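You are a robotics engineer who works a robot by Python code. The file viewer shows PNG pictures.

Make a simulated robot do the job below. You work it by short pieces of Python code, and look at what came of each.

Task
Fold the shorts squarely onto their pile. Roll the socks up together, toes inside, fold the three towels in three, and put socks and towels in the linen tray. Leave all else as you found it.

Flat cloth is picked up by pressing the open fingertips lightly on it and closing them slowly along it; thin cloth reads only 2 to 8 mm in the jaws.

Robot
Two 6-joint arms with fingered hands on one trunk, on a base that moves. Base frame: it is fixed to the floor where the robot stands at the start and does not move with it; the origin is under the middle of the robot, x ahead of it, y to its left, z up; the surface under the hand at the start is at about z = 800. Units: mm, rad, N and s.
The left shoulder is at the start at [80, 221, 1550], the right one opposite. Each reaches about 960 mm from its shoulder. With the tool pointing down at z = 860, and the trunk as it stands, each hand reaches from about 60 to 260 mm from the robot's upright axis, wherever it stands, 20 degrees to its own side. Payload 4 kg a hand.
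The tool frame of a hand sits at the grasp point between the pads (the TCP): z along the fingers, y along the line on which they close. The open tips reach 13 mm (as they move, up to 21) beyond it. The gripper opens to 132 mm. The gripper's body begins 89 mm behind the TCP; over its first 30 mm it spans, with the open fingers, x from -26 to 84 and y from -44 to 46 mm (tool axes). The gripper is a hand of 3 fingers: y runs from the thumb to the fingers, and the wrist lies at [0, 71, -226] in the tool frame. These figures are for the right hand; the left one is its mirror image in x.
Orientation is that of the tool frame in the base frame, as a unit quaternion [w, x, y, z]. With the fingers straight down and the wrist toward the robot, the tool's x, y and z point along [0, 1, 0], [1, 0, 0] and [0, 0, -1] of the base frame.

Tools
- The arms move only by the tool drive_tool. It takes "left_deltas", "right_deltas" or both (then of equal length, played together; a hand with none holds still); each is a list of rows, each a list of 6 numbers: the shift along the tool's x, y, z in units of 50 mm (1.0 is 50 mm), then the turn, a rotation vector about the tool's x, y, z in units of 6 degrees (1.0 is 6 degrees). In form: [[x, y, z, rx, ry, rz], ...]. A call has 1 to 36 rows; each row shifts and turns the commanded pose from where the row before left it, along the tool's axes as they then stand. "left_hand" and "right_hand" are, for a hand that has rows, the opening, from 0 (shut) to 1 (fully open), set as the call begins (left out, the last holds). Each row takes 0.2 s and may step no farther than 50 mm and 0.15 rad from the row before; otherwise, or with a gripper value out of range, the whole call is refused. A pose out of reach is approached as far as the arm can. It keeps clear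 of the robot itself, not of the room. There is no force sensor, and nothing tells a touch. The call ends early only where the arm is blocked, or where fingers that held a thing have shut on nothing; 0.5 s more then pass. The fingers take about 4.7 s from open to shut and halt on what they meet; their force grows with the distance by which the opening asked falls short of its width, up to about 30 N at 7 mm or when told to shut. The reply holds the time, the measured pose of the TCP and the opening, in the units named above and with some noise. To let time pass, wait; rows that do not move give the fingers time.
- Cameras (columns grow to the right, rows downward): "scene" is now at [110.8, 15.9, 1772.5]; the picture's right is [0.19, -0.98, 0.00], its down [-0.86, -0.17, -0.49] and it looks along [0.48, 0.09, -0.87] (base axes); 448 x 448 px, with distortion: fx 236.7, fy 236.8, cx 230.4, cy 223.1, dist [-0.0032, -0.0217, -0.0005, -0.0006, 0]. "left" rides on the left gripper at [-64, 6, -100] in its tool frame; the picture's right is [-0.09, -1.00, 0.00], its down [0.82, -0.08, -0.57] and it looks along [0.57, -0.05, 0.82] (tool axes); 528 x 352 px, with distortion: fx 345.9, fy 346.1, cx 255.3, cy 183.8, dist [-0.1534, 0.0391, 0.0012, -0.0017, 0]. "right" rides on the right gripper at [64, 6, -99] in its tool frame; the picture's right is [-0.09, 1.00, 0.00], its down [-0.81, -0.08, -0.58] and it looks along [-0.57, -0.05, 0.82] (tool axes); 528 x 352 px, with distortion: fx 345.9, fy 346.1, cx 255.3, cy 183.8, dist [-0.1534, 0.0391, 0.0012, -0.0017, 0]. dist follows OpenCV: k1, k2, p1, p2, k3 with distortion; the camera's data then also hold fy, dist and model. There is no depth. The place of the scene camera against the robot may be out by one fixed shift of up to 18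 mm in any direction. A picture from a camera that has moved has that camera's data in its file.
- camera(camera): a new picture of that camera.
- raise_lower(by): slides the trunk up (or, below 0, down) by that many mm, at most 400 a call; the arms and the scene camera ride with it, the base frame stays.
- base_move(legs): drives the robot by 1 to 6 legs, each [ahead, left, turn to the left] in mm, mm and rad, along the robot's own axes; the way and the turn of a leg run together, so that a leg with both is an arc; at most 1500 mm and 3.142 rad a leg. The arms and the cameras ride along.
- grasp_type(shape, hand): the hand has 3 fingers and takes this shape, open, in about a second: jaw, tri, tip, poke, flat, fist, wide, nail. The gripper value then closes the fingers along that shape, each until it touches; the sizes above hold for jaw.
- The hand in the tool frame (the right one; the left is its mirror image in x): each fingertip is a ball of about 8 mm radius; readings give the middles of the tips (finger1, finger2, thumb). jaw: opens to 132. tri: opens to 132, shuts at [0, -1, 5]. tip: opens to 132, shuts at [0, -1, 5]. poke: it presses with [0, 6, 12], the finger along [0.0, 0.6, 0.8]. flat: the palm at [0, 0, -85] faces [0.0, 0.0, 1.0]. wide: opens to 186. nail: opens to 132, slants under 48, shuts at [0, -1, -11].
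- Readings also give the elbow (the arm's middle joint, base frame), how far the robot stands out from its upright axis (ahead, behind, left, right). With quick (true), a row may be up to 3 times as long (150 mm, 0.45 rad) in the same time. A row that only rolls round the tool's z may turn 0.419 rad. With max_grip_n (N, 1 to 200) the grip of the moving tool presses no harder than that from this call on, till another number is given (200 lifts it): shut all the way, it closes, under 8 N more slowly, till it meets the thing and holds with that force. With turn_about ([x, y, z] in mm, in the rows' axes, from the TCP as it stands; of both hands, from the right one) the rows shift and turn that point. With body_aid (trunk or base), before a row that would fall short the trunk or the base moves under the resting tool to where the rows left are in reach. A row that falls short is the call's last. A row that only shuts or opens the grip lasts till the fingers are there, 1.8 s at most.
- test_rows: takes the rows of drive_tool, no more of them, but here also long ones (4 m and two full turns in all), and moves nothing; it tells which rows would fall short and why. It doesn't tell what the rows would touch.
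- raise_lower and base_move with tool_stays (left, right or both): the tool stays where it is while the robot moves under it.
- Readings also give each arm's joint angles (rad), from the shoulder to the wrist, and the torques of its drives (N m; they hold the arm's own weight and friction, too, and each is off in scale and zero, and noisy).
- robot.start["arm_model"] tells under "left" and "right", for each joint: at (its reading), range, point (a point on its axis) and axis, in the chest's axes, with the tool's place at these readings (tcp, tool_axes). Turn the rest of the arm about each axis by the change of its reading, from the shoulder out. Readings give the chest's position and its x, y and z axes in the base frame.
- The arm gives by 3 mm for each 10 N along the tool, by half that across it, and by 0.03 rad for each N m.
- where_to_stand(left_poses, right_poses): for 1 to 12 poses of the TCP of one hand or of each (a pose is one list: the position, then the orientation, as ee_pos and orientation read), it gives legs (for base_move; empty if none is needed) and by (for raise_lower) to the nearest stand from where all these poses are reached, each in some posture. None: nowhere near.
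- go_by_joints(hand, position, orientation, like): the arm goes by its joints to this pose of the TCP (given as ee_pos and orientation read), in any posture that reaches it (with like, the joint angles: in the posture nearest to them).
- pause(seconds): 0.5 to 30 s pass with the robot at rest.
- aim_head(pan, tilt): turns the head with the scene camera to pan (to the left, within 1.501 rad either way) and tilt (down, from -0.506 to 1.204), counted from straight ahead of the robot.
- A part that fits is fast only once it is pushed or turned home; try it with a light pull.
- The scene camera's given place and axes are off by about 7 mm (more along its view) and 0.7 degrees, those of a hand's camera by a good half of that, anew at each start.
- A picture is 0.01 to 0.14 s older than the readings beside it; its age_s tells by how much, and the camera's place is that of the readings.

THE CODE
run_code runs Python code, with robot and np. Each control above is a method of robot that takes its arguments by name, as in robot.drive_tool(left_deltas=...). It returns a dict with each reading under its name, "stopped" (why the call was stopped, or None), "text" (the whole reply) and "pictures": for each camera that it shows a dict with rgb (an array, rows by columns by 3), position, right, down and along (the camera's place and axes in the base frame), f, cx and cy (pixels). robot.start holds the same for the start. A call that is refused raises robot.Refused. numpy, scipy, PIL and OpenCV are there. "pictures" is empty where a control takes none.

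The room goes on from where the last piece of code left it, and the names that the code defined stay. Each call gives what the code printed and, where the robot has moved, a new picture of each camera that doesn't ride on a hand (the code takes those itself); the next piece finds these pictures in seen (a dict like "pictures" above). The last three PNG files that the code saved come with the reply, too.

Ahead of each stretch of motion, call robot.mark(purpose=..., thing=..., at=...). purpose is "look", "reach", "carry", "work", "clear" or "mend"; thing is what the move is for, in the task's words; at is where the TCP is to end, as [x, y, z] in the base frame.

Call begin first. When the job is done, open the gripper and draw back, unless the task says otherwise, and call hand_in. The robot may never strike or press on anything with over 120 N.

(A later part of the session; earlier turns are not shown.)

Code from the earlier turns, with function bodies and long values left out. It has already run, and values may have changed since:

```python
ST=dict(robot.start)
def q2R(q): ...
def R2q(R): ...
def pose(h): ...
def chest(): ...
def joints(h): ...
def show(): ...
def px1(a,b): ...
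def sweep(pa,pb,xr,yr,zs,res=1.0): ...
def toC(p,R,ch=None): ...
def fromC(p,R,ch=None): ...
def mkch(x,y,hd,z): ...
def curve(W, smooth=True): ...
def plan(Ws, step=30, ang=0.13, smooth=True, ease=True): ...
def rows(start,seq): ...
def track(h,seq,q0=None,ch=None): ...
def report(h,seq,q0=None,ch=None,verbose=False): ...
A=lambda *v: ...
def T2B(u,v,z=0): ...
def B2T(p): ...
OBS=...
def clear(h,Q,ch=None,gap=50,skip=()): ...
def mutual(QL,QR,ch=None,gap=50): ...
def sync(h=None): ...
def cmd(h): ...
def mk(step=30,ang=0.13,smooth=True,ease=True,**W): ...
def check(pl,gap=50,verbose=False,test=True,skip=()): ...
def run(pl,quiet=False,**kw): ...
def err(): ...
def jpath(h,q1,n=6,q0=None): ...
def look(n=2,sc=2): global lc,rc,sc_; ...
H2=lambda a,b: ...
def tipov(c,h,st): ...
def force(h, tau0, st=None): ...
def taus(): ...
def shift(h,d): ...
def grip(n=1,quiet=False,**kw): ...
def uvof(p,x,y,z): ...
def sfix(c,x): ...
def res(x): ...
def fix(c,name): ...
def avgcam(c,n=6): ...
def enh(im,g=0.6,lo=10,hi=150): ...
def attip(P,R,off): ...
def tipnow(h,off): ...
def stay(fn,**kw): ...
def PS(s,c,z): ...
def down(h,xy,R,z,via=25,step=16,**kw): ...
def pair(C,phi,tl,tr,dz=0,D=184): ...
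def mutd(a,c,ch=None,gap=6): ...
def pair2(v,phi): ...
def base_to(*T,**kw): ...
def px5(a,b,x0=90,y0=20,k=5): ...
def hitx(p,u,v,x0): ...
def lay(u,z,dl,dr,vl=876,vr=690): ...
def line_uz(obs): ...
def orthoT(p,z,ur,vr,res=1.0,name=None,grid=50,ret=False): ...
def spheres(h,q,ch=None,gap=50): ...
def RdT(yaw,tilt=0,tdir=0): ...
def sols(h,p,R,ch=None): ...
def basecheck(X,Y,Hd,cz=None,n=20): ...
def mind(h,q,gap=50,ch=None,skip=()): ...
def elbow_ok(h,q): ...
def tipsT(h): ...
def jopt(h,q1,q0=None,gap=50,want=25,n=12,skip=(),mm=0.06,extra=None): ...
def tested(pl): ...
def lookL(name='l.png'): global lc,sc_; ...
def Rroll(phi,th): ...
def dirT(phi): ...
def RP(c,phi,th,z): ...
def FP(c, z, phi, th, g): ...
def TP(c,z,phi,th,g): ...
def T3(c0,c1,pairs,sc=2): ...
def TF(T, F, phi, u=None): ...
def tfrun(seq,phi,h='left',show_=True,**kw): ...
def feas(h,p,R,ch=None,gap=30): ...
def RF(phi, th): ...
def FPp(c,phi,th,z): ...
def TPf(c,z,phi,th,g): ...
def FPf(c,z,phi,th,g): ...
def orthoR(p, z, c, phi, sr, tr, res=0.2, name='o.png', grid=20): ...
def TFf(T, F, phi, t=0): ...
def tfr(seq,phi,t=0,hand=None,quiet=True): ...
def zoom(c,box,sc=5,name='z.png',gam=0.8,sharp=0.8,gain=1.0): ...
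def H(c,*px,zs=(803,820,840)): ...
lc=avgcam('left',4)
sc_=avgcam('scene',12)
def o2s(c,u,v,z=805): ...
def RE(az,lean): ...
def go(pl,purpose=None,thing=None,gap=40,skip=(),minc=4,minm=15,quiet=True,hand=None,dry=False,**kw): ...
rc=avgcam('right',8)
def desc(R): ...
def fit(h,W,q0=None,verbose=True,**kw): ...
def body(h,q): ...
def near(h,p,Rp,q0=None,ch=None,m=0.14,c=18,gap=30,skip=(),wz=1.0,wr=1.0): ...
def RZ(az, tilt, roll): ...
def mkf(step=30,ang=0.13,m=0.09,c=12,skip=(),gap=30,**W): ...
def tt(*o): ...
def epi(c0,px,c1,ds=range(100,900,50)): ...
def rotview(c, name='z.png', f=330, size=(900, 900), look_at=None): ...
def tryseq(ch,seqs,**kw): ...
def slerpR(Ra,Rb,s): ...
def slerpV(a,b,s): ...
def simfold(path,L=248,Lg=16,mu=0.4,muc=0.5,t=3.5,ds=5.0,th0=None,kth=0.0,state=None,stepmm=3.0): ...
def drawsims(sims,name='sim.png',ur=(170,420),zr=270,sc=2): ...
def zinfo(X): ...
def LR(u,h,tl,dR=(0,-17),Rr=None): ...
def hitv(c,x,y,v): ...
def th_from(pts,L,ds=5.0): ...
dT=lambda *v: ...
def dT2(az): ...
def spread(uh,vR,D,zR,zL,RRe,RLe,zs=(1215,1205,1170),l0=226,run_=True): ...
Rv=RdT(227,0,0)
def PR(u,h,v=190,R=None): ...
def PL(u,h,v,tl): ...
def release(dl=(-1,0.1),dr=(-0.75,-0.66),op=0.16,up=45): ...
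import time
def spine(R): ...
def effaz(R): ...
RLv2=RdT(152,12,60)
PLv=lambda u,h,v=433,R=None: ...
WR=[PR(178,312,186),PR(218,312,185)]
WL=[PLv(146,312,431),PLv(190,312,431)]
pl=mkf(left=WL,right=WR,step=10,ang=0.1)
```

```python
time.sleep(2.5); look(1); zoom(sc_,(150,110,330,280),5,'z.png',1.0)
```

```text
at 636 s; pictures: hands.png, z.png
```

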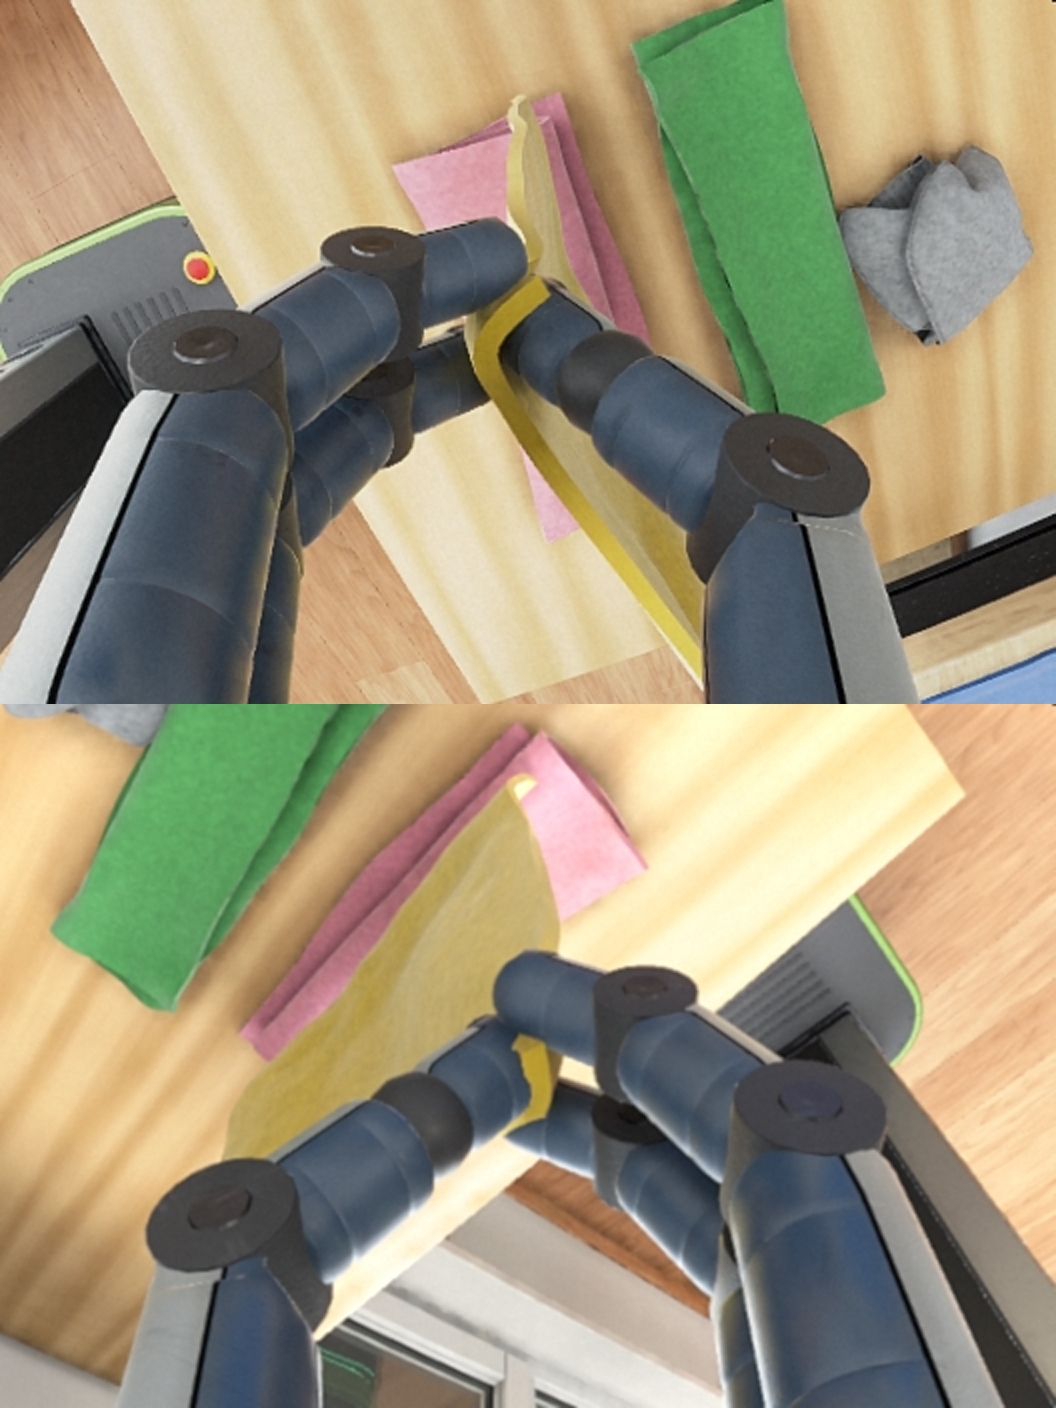

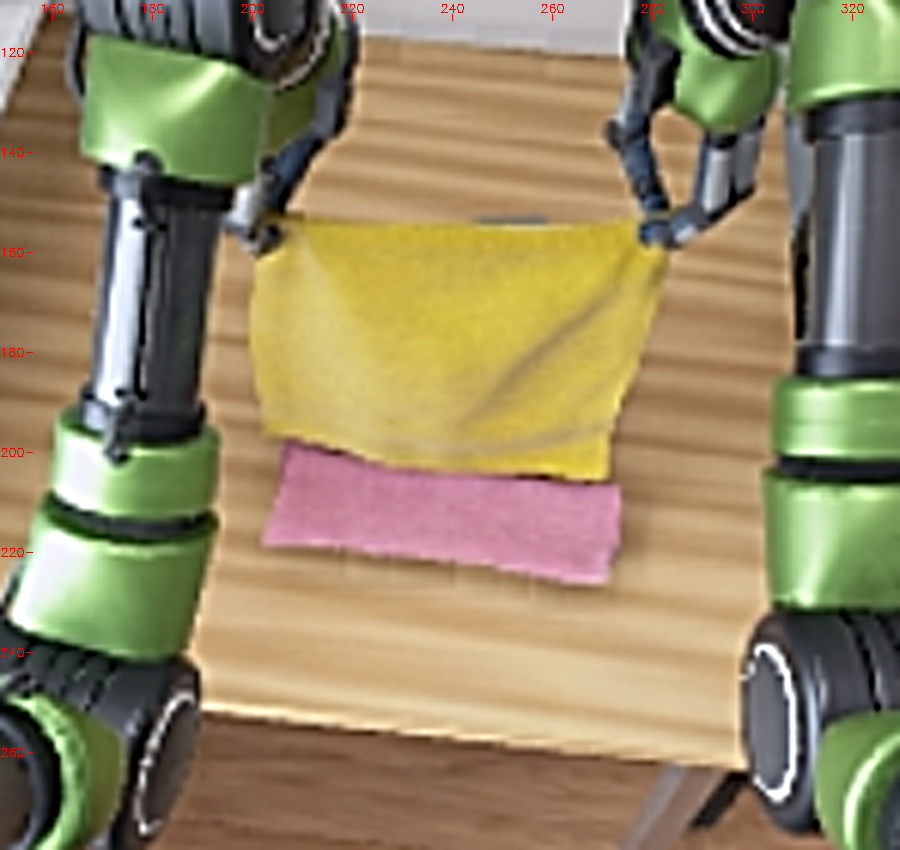

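```python
WR=[PR(211,292,185),PR(188,282,185),PR(155,277,185),PR(124,275,185)]
WL=[PLv(185,292,432),PLv(166,283),PLv(140,278),PLv(114,276)]
pl=mkf(left=WL,right=WR,step=12,ang=0.1)
go(pl,'work','towels',gap=10,hand='right')
look(1); zoom(sc_,(150,130,330,280),5,'z.png',1.0); zoom(rc,(100,0,340,200),4,'z2.png',1.8)
```

```text
left n11 err 0.000 margin 0.22 clear 117@10; right n11 err 0.000 margin 0.26 clear 231@9
  mutual (136, 'hand6', 'hand6', 9)
at 639 s; pictures: scene, hands.png, z.png, z2.png
```

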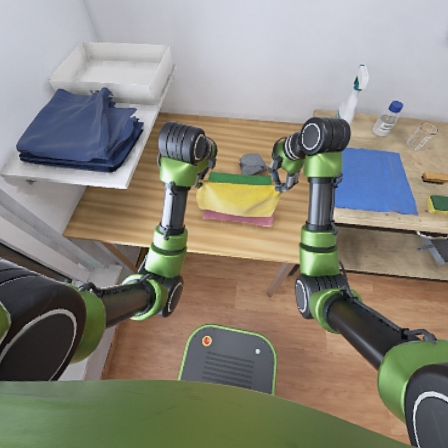

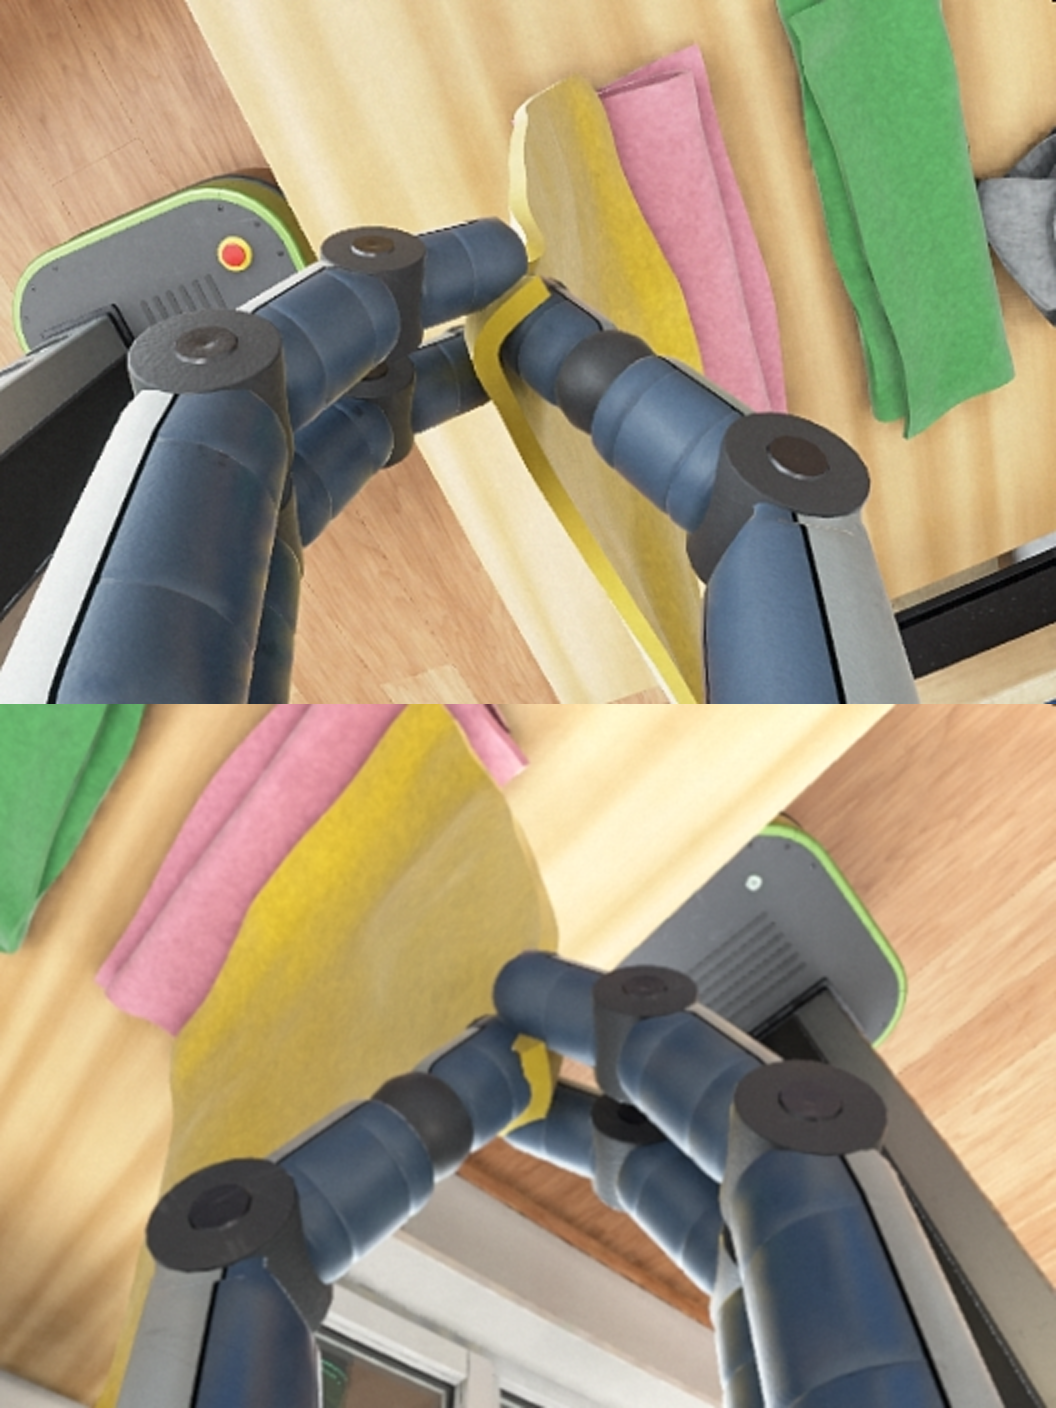

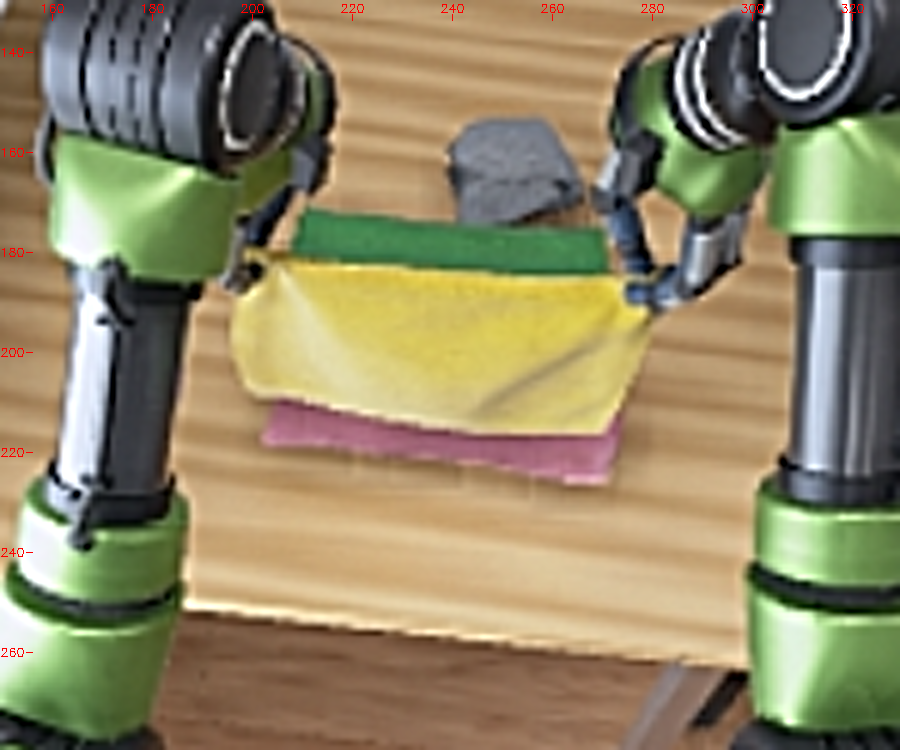

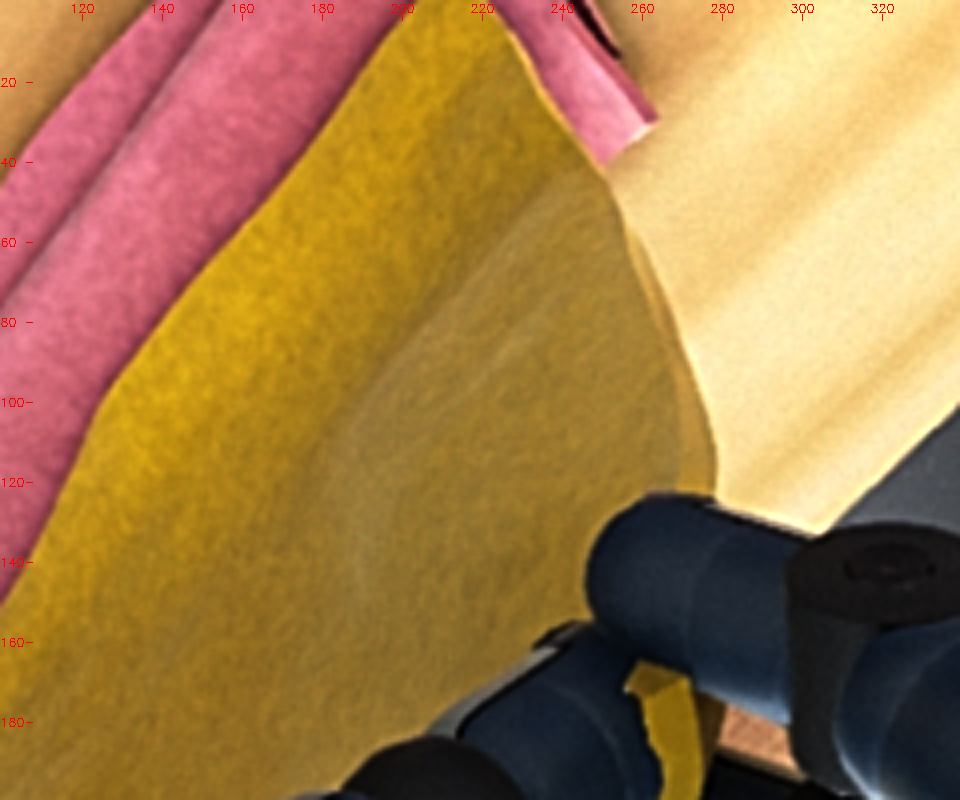

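```python
H(lc,(295,40),(318,100),(345,150),zs=(825,))
H(rc,(195,10),(160,55),(122,103),(92,165),zs=(825,))
WR=[PR(100,272,185),PR(78,262,185),PR(60,251,185),PR(40,220,185),PR(15,188,185),PR(-7,165,185)]
WL=[PLv(93,273),PLv(74,263),PLv(58,252),PLv(39,221),PLv(15,189),PLv(-7,165)]
pl=mkf(left=WL,right=WR,step=13,ang=0.1)
go(pl,'work','towels',gap=10,hand='right')
time.sleep(1); look(1); zoom(sc_,(150,150,330,300),5,'z.png',1.0)
orthoT(lc,806,(-20,260),(130,500),0.4,'o.png')
orthoT(rc,806,(-20,200),(130,500),0.4,'o2.png')
```

```text
(295, 40) [[175.0, 449.0, 825.0]]
(318, 100) [[176.0, 382.0, 825.0]]
(345, 150) [[186.0, 318.0, 825.0]]
(195, 10) [[182.0, 206.0, 825.0]]
(160, 55) [[183.0, 263.0, 825.0]]
(122, 103) [[186.0, 333.0, 825.0]]
(92, 165) [[175.0, 427.0, 825.0]]
left n15 err 0.000 margin 0.16 clear 103@9; right n15 err 0.000 margin 0.24 clear 177@14
  mutual (136, 'hand6', 'hand6', 14)
at 643 s; pictures: scene, z.png, o.png, o2.png
```

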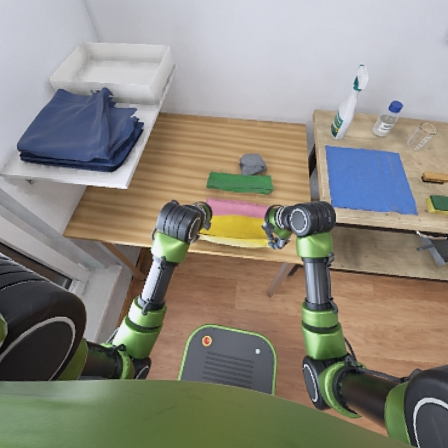

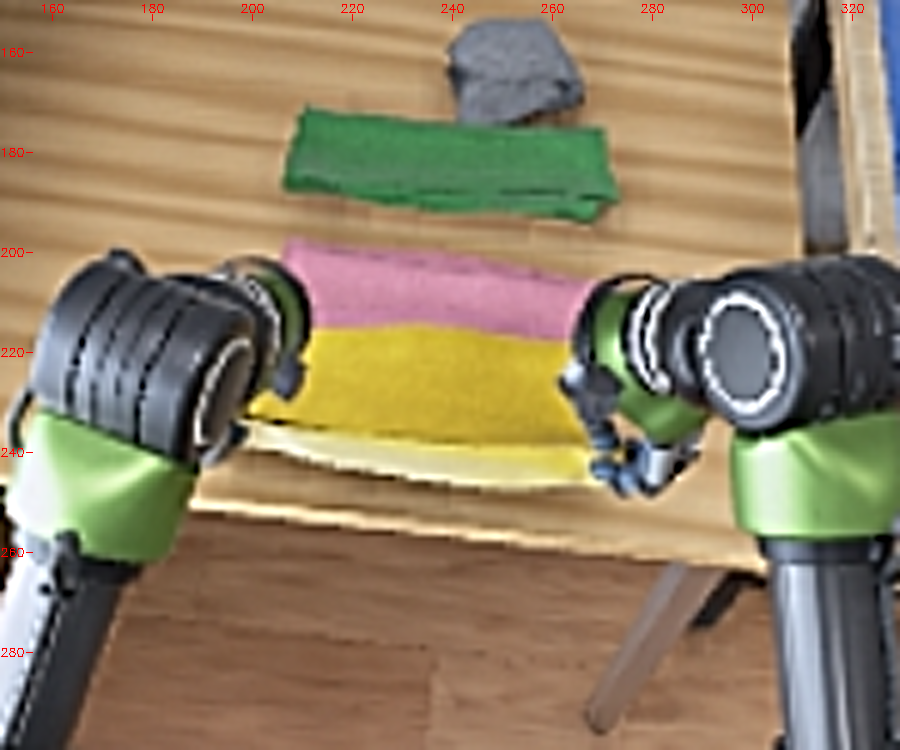

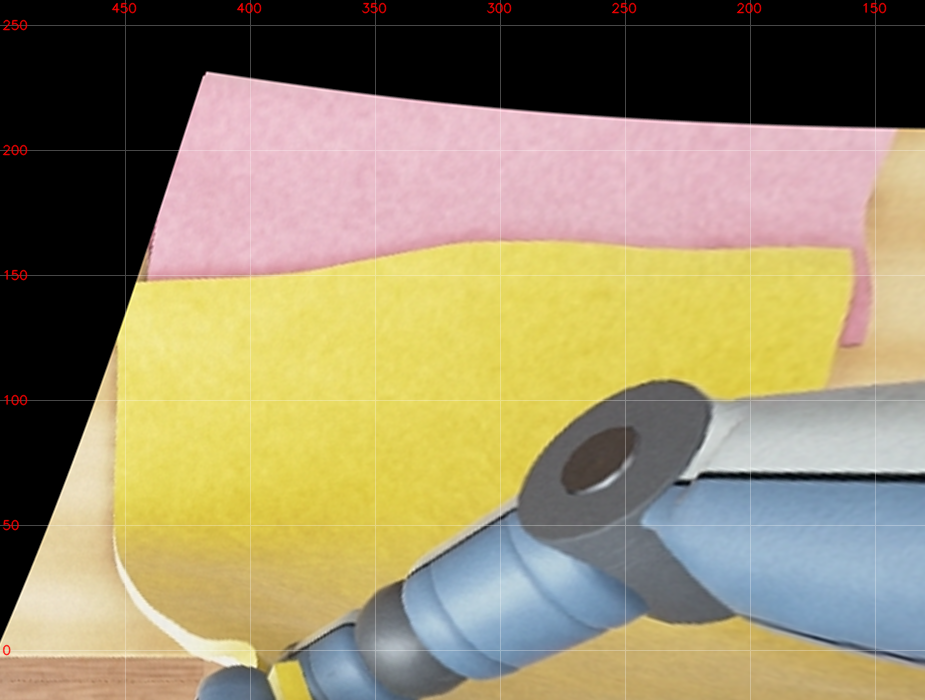

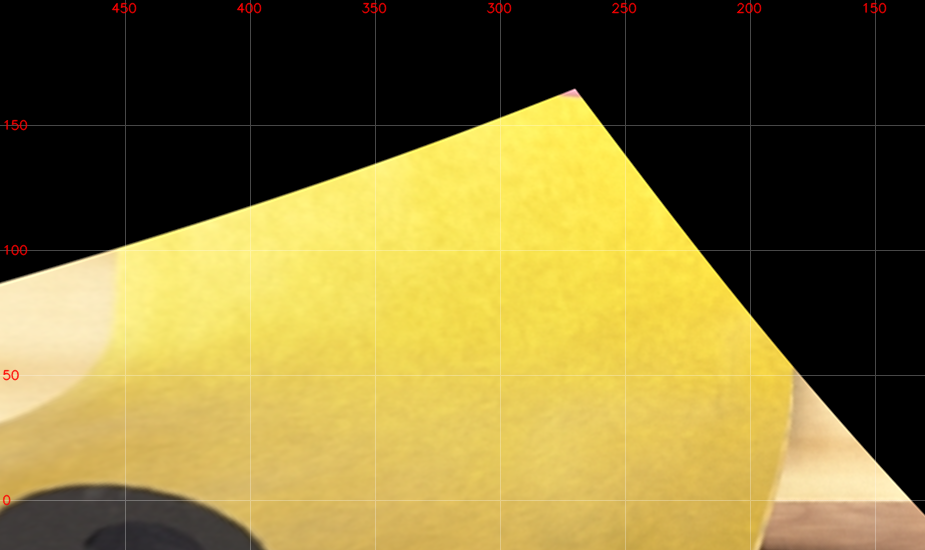

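```python
WR=[PR(-41,166,185)]; WL=[PLv(-30,166)]
pl=mkf(left=WL,right=WR,step=10,ang=0.1)
go(pl,'work','towels',gap=10,hand='right')
time.sleep(1); look(1); zoom(sc_,(150,150,330,300),5,'z.png',1.0)
orthoT(lc,806,(-20,260),(130,500),0.4,'o.png')
orthoT(rc,806,(-20,200),(130,500),0.4,'o2.png')
```

```text
left n5 err 0.000 margin 0.14 clear 109@0; right n5 err 0.000 margin 0.29 clear 180@0
  mutual (135, 'hand6', 'hand6', 1)
at 644 s; pictures: scene, z.png, o.png, o2.png
```

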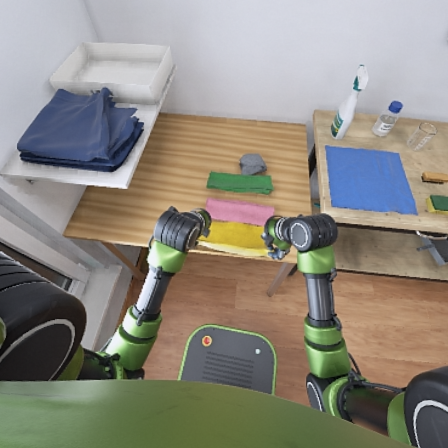

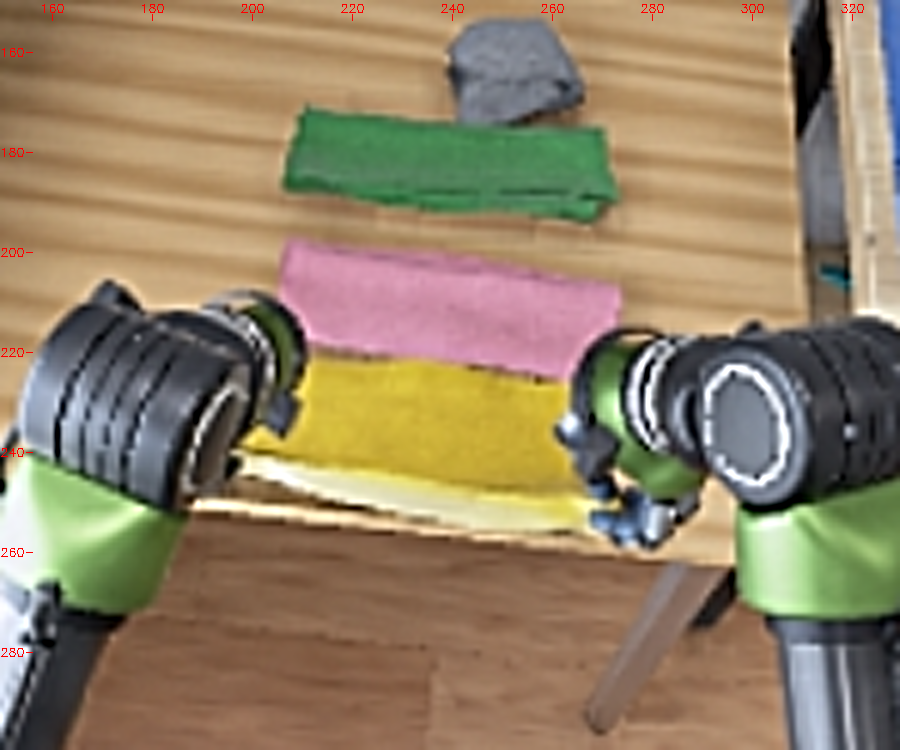

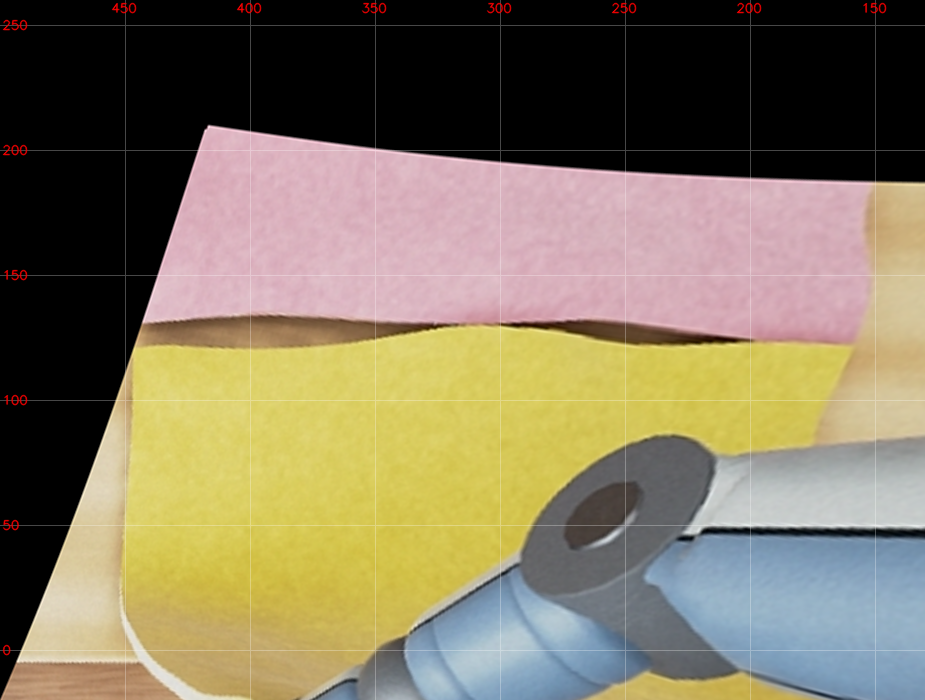

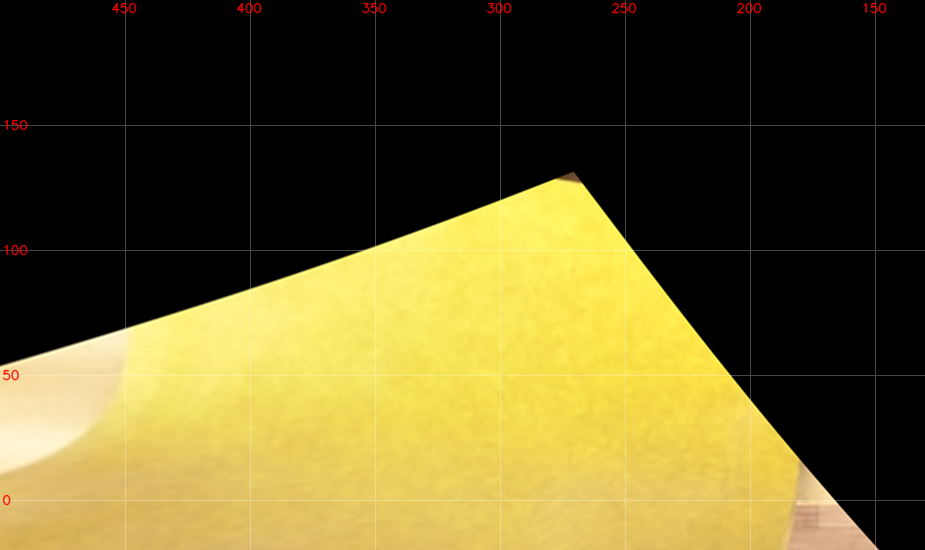

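```python
WR=[PR(-50,167,185)]; WL=[PLv(-35,167)]
p1=mkf(left=WL,right=WR,step=10,ang=0.1)
WR2=[PR(-50,167,185),PR(-8,170,185),PR(31,171,185),PR(66,157,184),PR(96,131,184),PR(113,106,184)]
WL2=[PLv(-35,167),PLv(-3,170),PLv(33,171),PLv(68,157),PLv(98,131),PLv(115,106)]
pl=mkf(left=WL2,right=WR2,step=15,ang=0.1)
pl={h:p1[h]+[p1[h][-1]]+[x for x in pl[h] if B2T(x[0])[0]>(-33 if h=='left' else -1e9)] for h in pl} if False else None
go(p1,'work','towels',gap=10,hand='right')
pl=mkf(left=WL2[1:],right=WR2[1:],step=15,ang=0.1)
go(pl,'work','towels',gap=10,hand='right')
time.sleep(1); look(1); zoom(sc_,(150,150,330,300),5,'z.png',1.0)
orthoT(lc,812,(-20,200),(130,500),0.4,'o.png')
orthoT(rc,812,(-20,200),(130,500),0.4,'o2.png')
```

```text
left n1 err 0.000 margin 0.13 clear 117@0; right n1 err 0.000 margin 0.27 clear 210@0
  mutual (135, 'hand6', 'hand6', 0)
left n14 err 0.000 margin 0.14 clear 68@13; right n14 err 0.000 margin 0.28 clear 68@13
  mutual (135, 'hand6', 'hand6', 0)
at 648 s; pictures: scene, z.png, o.png, o2.png
```

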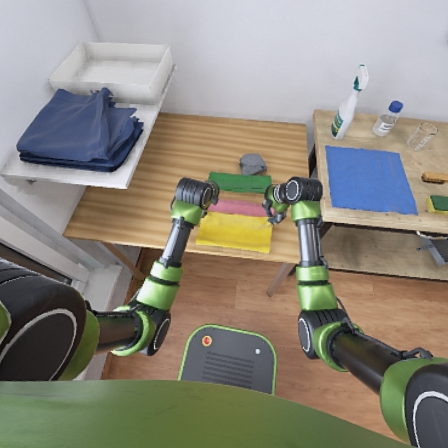

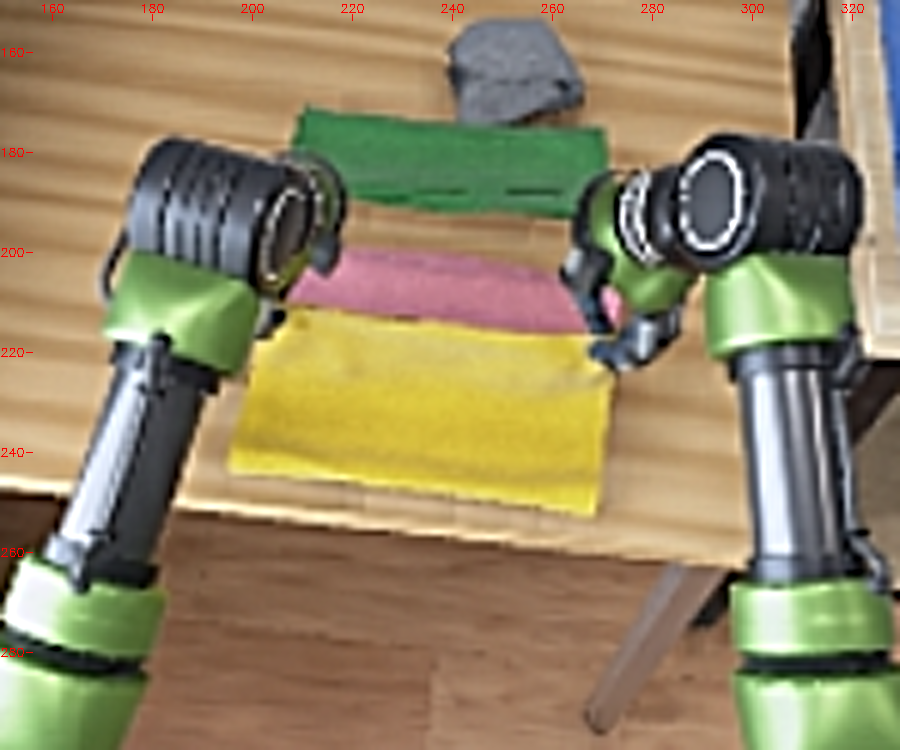

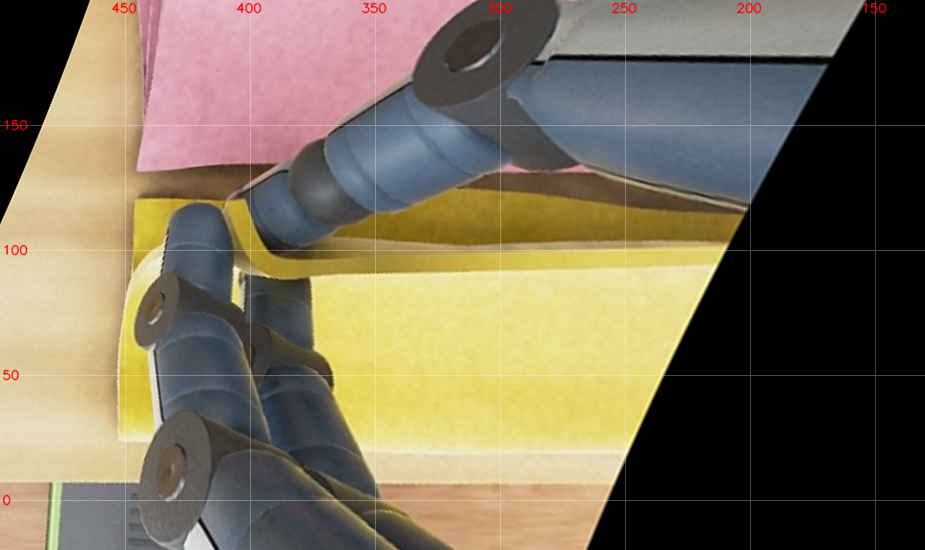

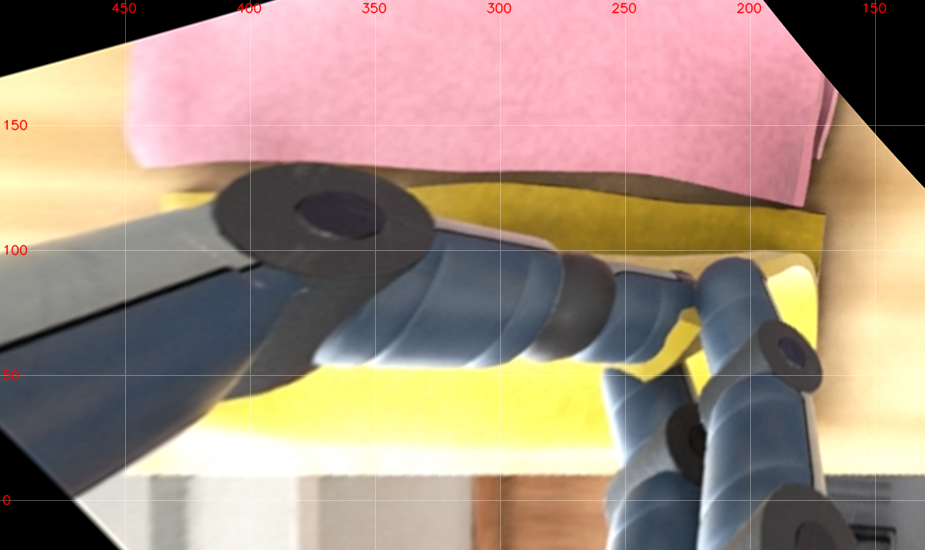

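```python
H(sc_,(195.5,244),(230,247),(269,252),zs=(812,))
RRe=RZ(35,40,180); RLe=RZ(-24,40,180)
WR=[PR(123,93,184),PR(106,78,183,slerpR(Rv,RRe,0.3)),PR(69,58,182,slerpR(Rv,RRe,0.7)),PR(39,35,181,RRe)]
WL=[PLv(126,92),PLv(110,77,433,slerpR(RLv2,RLe,0.3)),PLv(74,57,434,slerpR(RLv2,RLe,0.7)),PLv(46,36,434,RLe)]
WR=fit('right',WR,m=0.1,c=5); WL=fit('left',WL,m=0.1,c=5)
pl=mkf(left=WL,right=WR,step=13,ang=0.1,c=5)
go(pl,dry=True,gap=10)
for h in pl:
    Q,E=track(h,pl[h]); print(h,min((round(B2T(s[0])[2]-s[1]),s[2]) for s in spheres(h,Q[-1],None,10)))
```

```text
(195.5, 244) [[22.0, 452.0, 812.0]]
(230, 247) [[26.0, 320.0, 812.0]]
(269, 252) [[23.0, 173.0, 812.0]]
  right [123. 184. 894.] dev 0 e 0.0 z az 283 tilt 0 | y az 227 el 0 [-0.23  0.21  1.65  0.42 -1.3   2.5 ]
  right [106. 183. 879.] dev 0 e 0.0 z az 39 tilt 12 | y az 224 el -12 [-0.19  0.05  1.76  0.55 -1.07  2.42]
  right [ 69. 182. 859.] dev 0 e 0.0 z az 37 tilt 28 | y az 219 el -28 [-0.14 -0.19  1.83  0.88 -0.73  2.15]
  right [ 39. 181. 836.] dev 0 e 0.0 z az 35 tilt 40 | y az 215 el -40 [-0.11 -0.32  1.76  1.45 -0.56  1.6 ]
  left [126. 433. 893.] dev 0 e 0.0 z az 60 tilt 12 | y az 152 el -0 [-0.12  0.05  1.84  0.05 -1.16  2.75]
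  left [110. 433. 878.] dev 0 e 0.0 z az 9 tilt 15 | y az 152 el -12 [-0.05 -0.11  1.91  0.22 -0.9   2.68]
  left [ 74. 434. 858.] dev 0 e 0.0 z az 343 tilt 28 | y az 154 el -28 [ 0.05 -0.32  1.93  0.71 -0.57  2.29]
  left [ 46. 434. 837.] dev 0 e 0.0 z az 336 tilt 40 | y az 156 el -40 [ 0.15 -0.42  1.83  1.49 -0.5   1.56]
left n11 err 0.000 margin 0.24 clear 40@4; right n11 err 0.000 margin 0.49 clear 42@4
  mutual (136, 'hand6', 'hand6', 0)
left (817, 'tip')
right (816, 'tip')
at 648 s; pictures: scene
```

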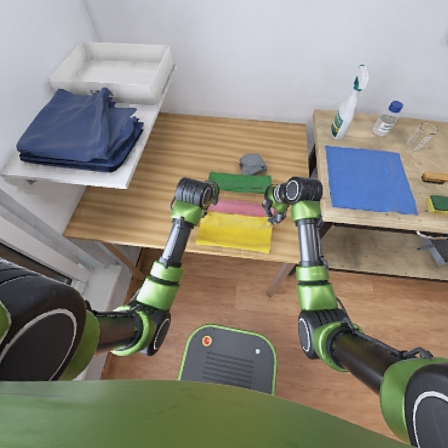

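```python
WR[-1]=PR(43,36,181,RRe); WL[-1]=PLv(50,37,434,RLe)
pl=mkf(left=WL,right=WR,step=13,ang=0.1,c=5)
go(pl,'work','towels',gap=10,hand='right')
time.sleep(0.5); look(1); zoom(sc_,(170,190,300,280),7,'z.png',1.2)
orthoT(rc,820,(-20,200),(130,500),0.4,'o2.png')
```

```text
left n11 err 0.000 margin 0.24 clear 40@5; right n11 err 0.000 margin 0.49 clear 42@4
  mutual (136, 'hand6', 'hand6', 0)
at 651 s; pictures: scene, hands.png, z.png, o2.png
```

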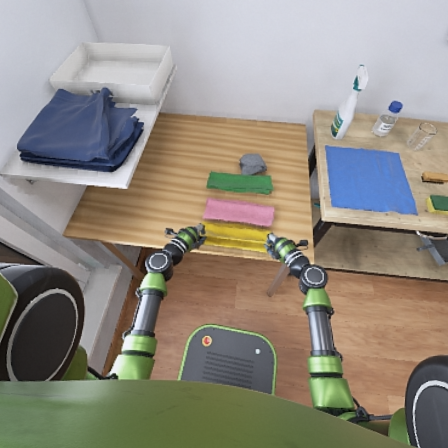

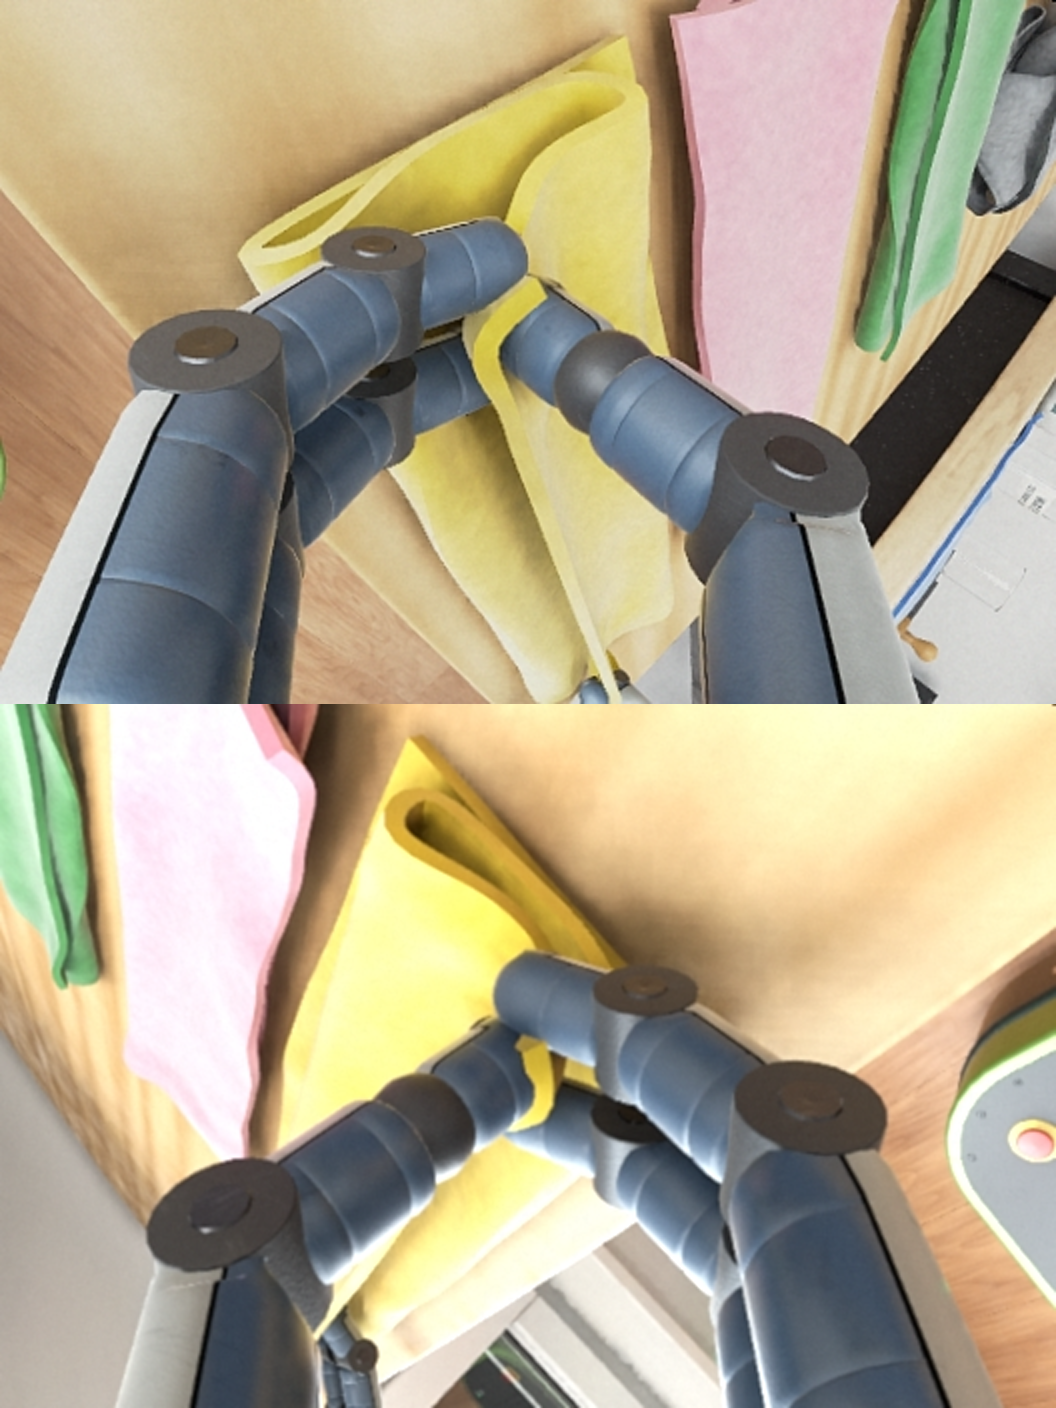

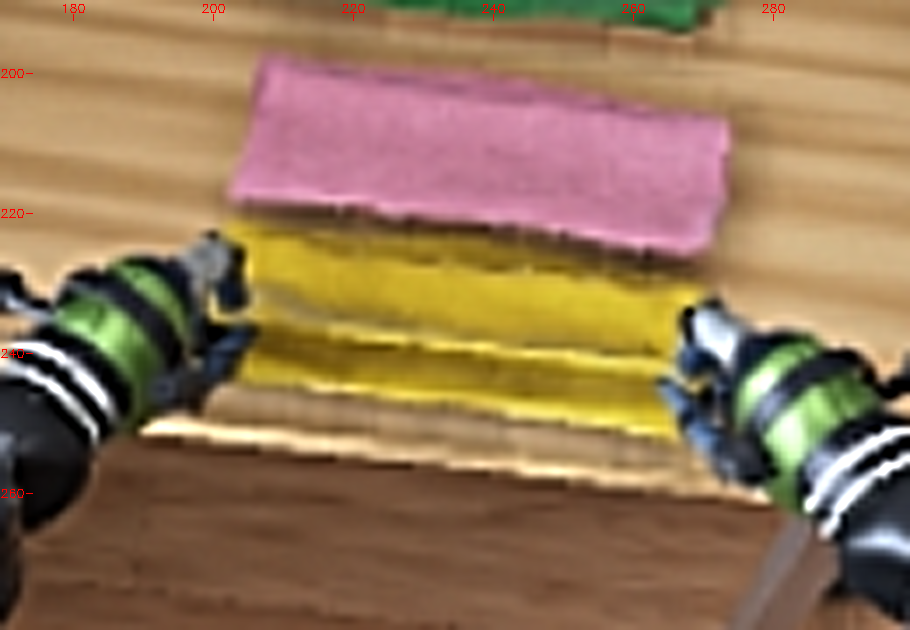

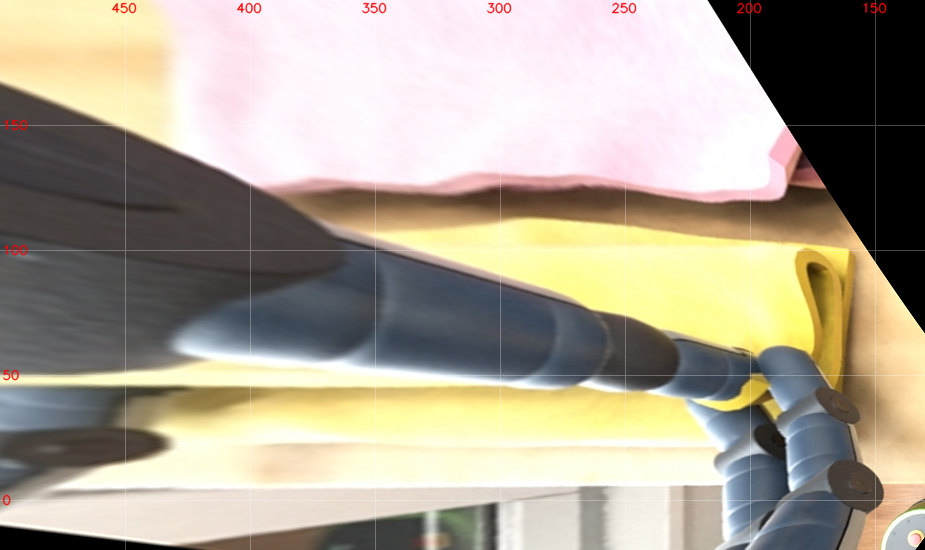

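```python
def release2(dl=(-0.8,0.6),dr=(-0.75,-0.66),up=60):
    def seq(p,R,d):
        out=[(p-R[:,1]*k+dT(-k*0.7,0,0),R) for k in (0,2,5,7)]
        p=out[-1][0]
        for a,z in [(6,0),(19,0),(38,5),(56,24),(64,up)]: out.append((p+dT(d[0]*a,d[1]*a,z),R))
        return out
    return {'left':seq(*cmd('left'),dl),'right':seq(*cmd('right'),dr)}
pl=release2()
go(pl,'clear','towels',gap=22,hand='right',left_hand=0.16,right_hand=0.16)
time.sleep(0.5); look(1); zoom(sc_,(170,150,300,280),7,'z.png',1.2)
```

```text
left n9 err 0.000 margin 0.46 clear 57@0; right n9 err 0.000 margin 0.52 clear 65@0
  mutual (215, 'tip', 'tip', 3)
left hand would fall short: row 8, 9 (row 8: the arm would meet the robot's body; short by 26.0 mm and 0.0 rad; the last pose is in reach with the trunk moved by 150.0 mm; with body_aid the robot looks for a place from which the rows are in reach)
left fingertips at the last pose, as now bent (base frame): [[416.0, 97.0, 896.0], [407.0, 74.0, 896.0], [418.0, 83.0, 903.0]]
right fingertips at the l
Traceback (most recent call last):
  File "code311", line 9, in <module>
    go(pl,'clear','towels',gap=22,hand='right',left_hand=0.16,right_hand=0.16)
    ~~^^^^^^^^^^^^^^^^^^^^^^^^^^^^^^^^^^^^^^^^^^^^^^^^^^^^^^^^^^^^^^^^^^^^^^^^
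  File "code141", line 11, in go
    if not ok: raise RuntimeError('not run')
               ^^^^^^^^^^^^^^^^^^^^^^^^^^^^^
RuntimeError: not run
at 651 s; pictures: scene
```

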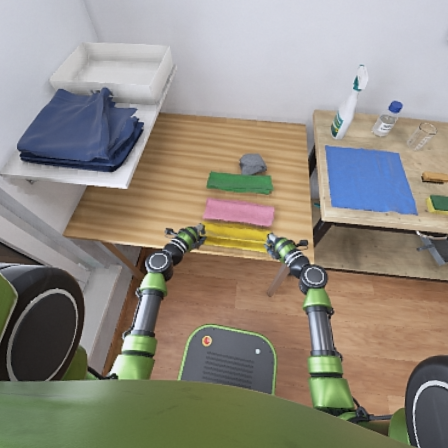

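```python
OBS['yellowf']=((20,168,800),(125,455,826))
print({k:v for k,v in ST.items() if 'stand' in k or 'out' in k})
print(chest())
r=robot.start; print([k for k in r.keys()])
```

```text
{'stands out': [510.0, 290.0, 300.0, 300.0], "left joints allow a turn about the tool's z of": [5.585, -0.349], "right joints allow a turn about the tool's z of": [0.349, -5.411], 'right hand out of reach, approached as far as the arm can': 'row 3 (row 3: joint 5 at its end (1 is at the shoulder); short by 9.0 mm and 0.052 rad)'}
(array([ -11.3, -129.8, 1414.8]), array([[ 1., -0.,  0.],
       [ 0.,  1.,  0.],
       [-0., -0.,  1.]]))
['stopped', 'text', 'time', 'left_ee_pos', 'left_orientation', 'left_finger_gap', 'left_shape', 'left_fingertips', 'left_joint angles', 'left_joint torques', 'left_elbow', 'right_ee_pos', 'right_orientation', 'right_finger_gap', 'right_shape', 'right_fingertips', 'right_joint angles', 'right_joint torques', 'right_elbow', 'trunk travel left (down, up)', 'robot x, y, heading', 'stands out', 'chest position', 'chest axes', 'head pan, tilt', 'pictures', 'arm_model']
at 651 s; pictures: none, as the robot has not moved
```

```python
sc9=avgcam('scene',12); zoom(sc9,(0,20,200,200),5,'z.png',1.6)
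```

```text
at 651 s; pictures: z.png
```

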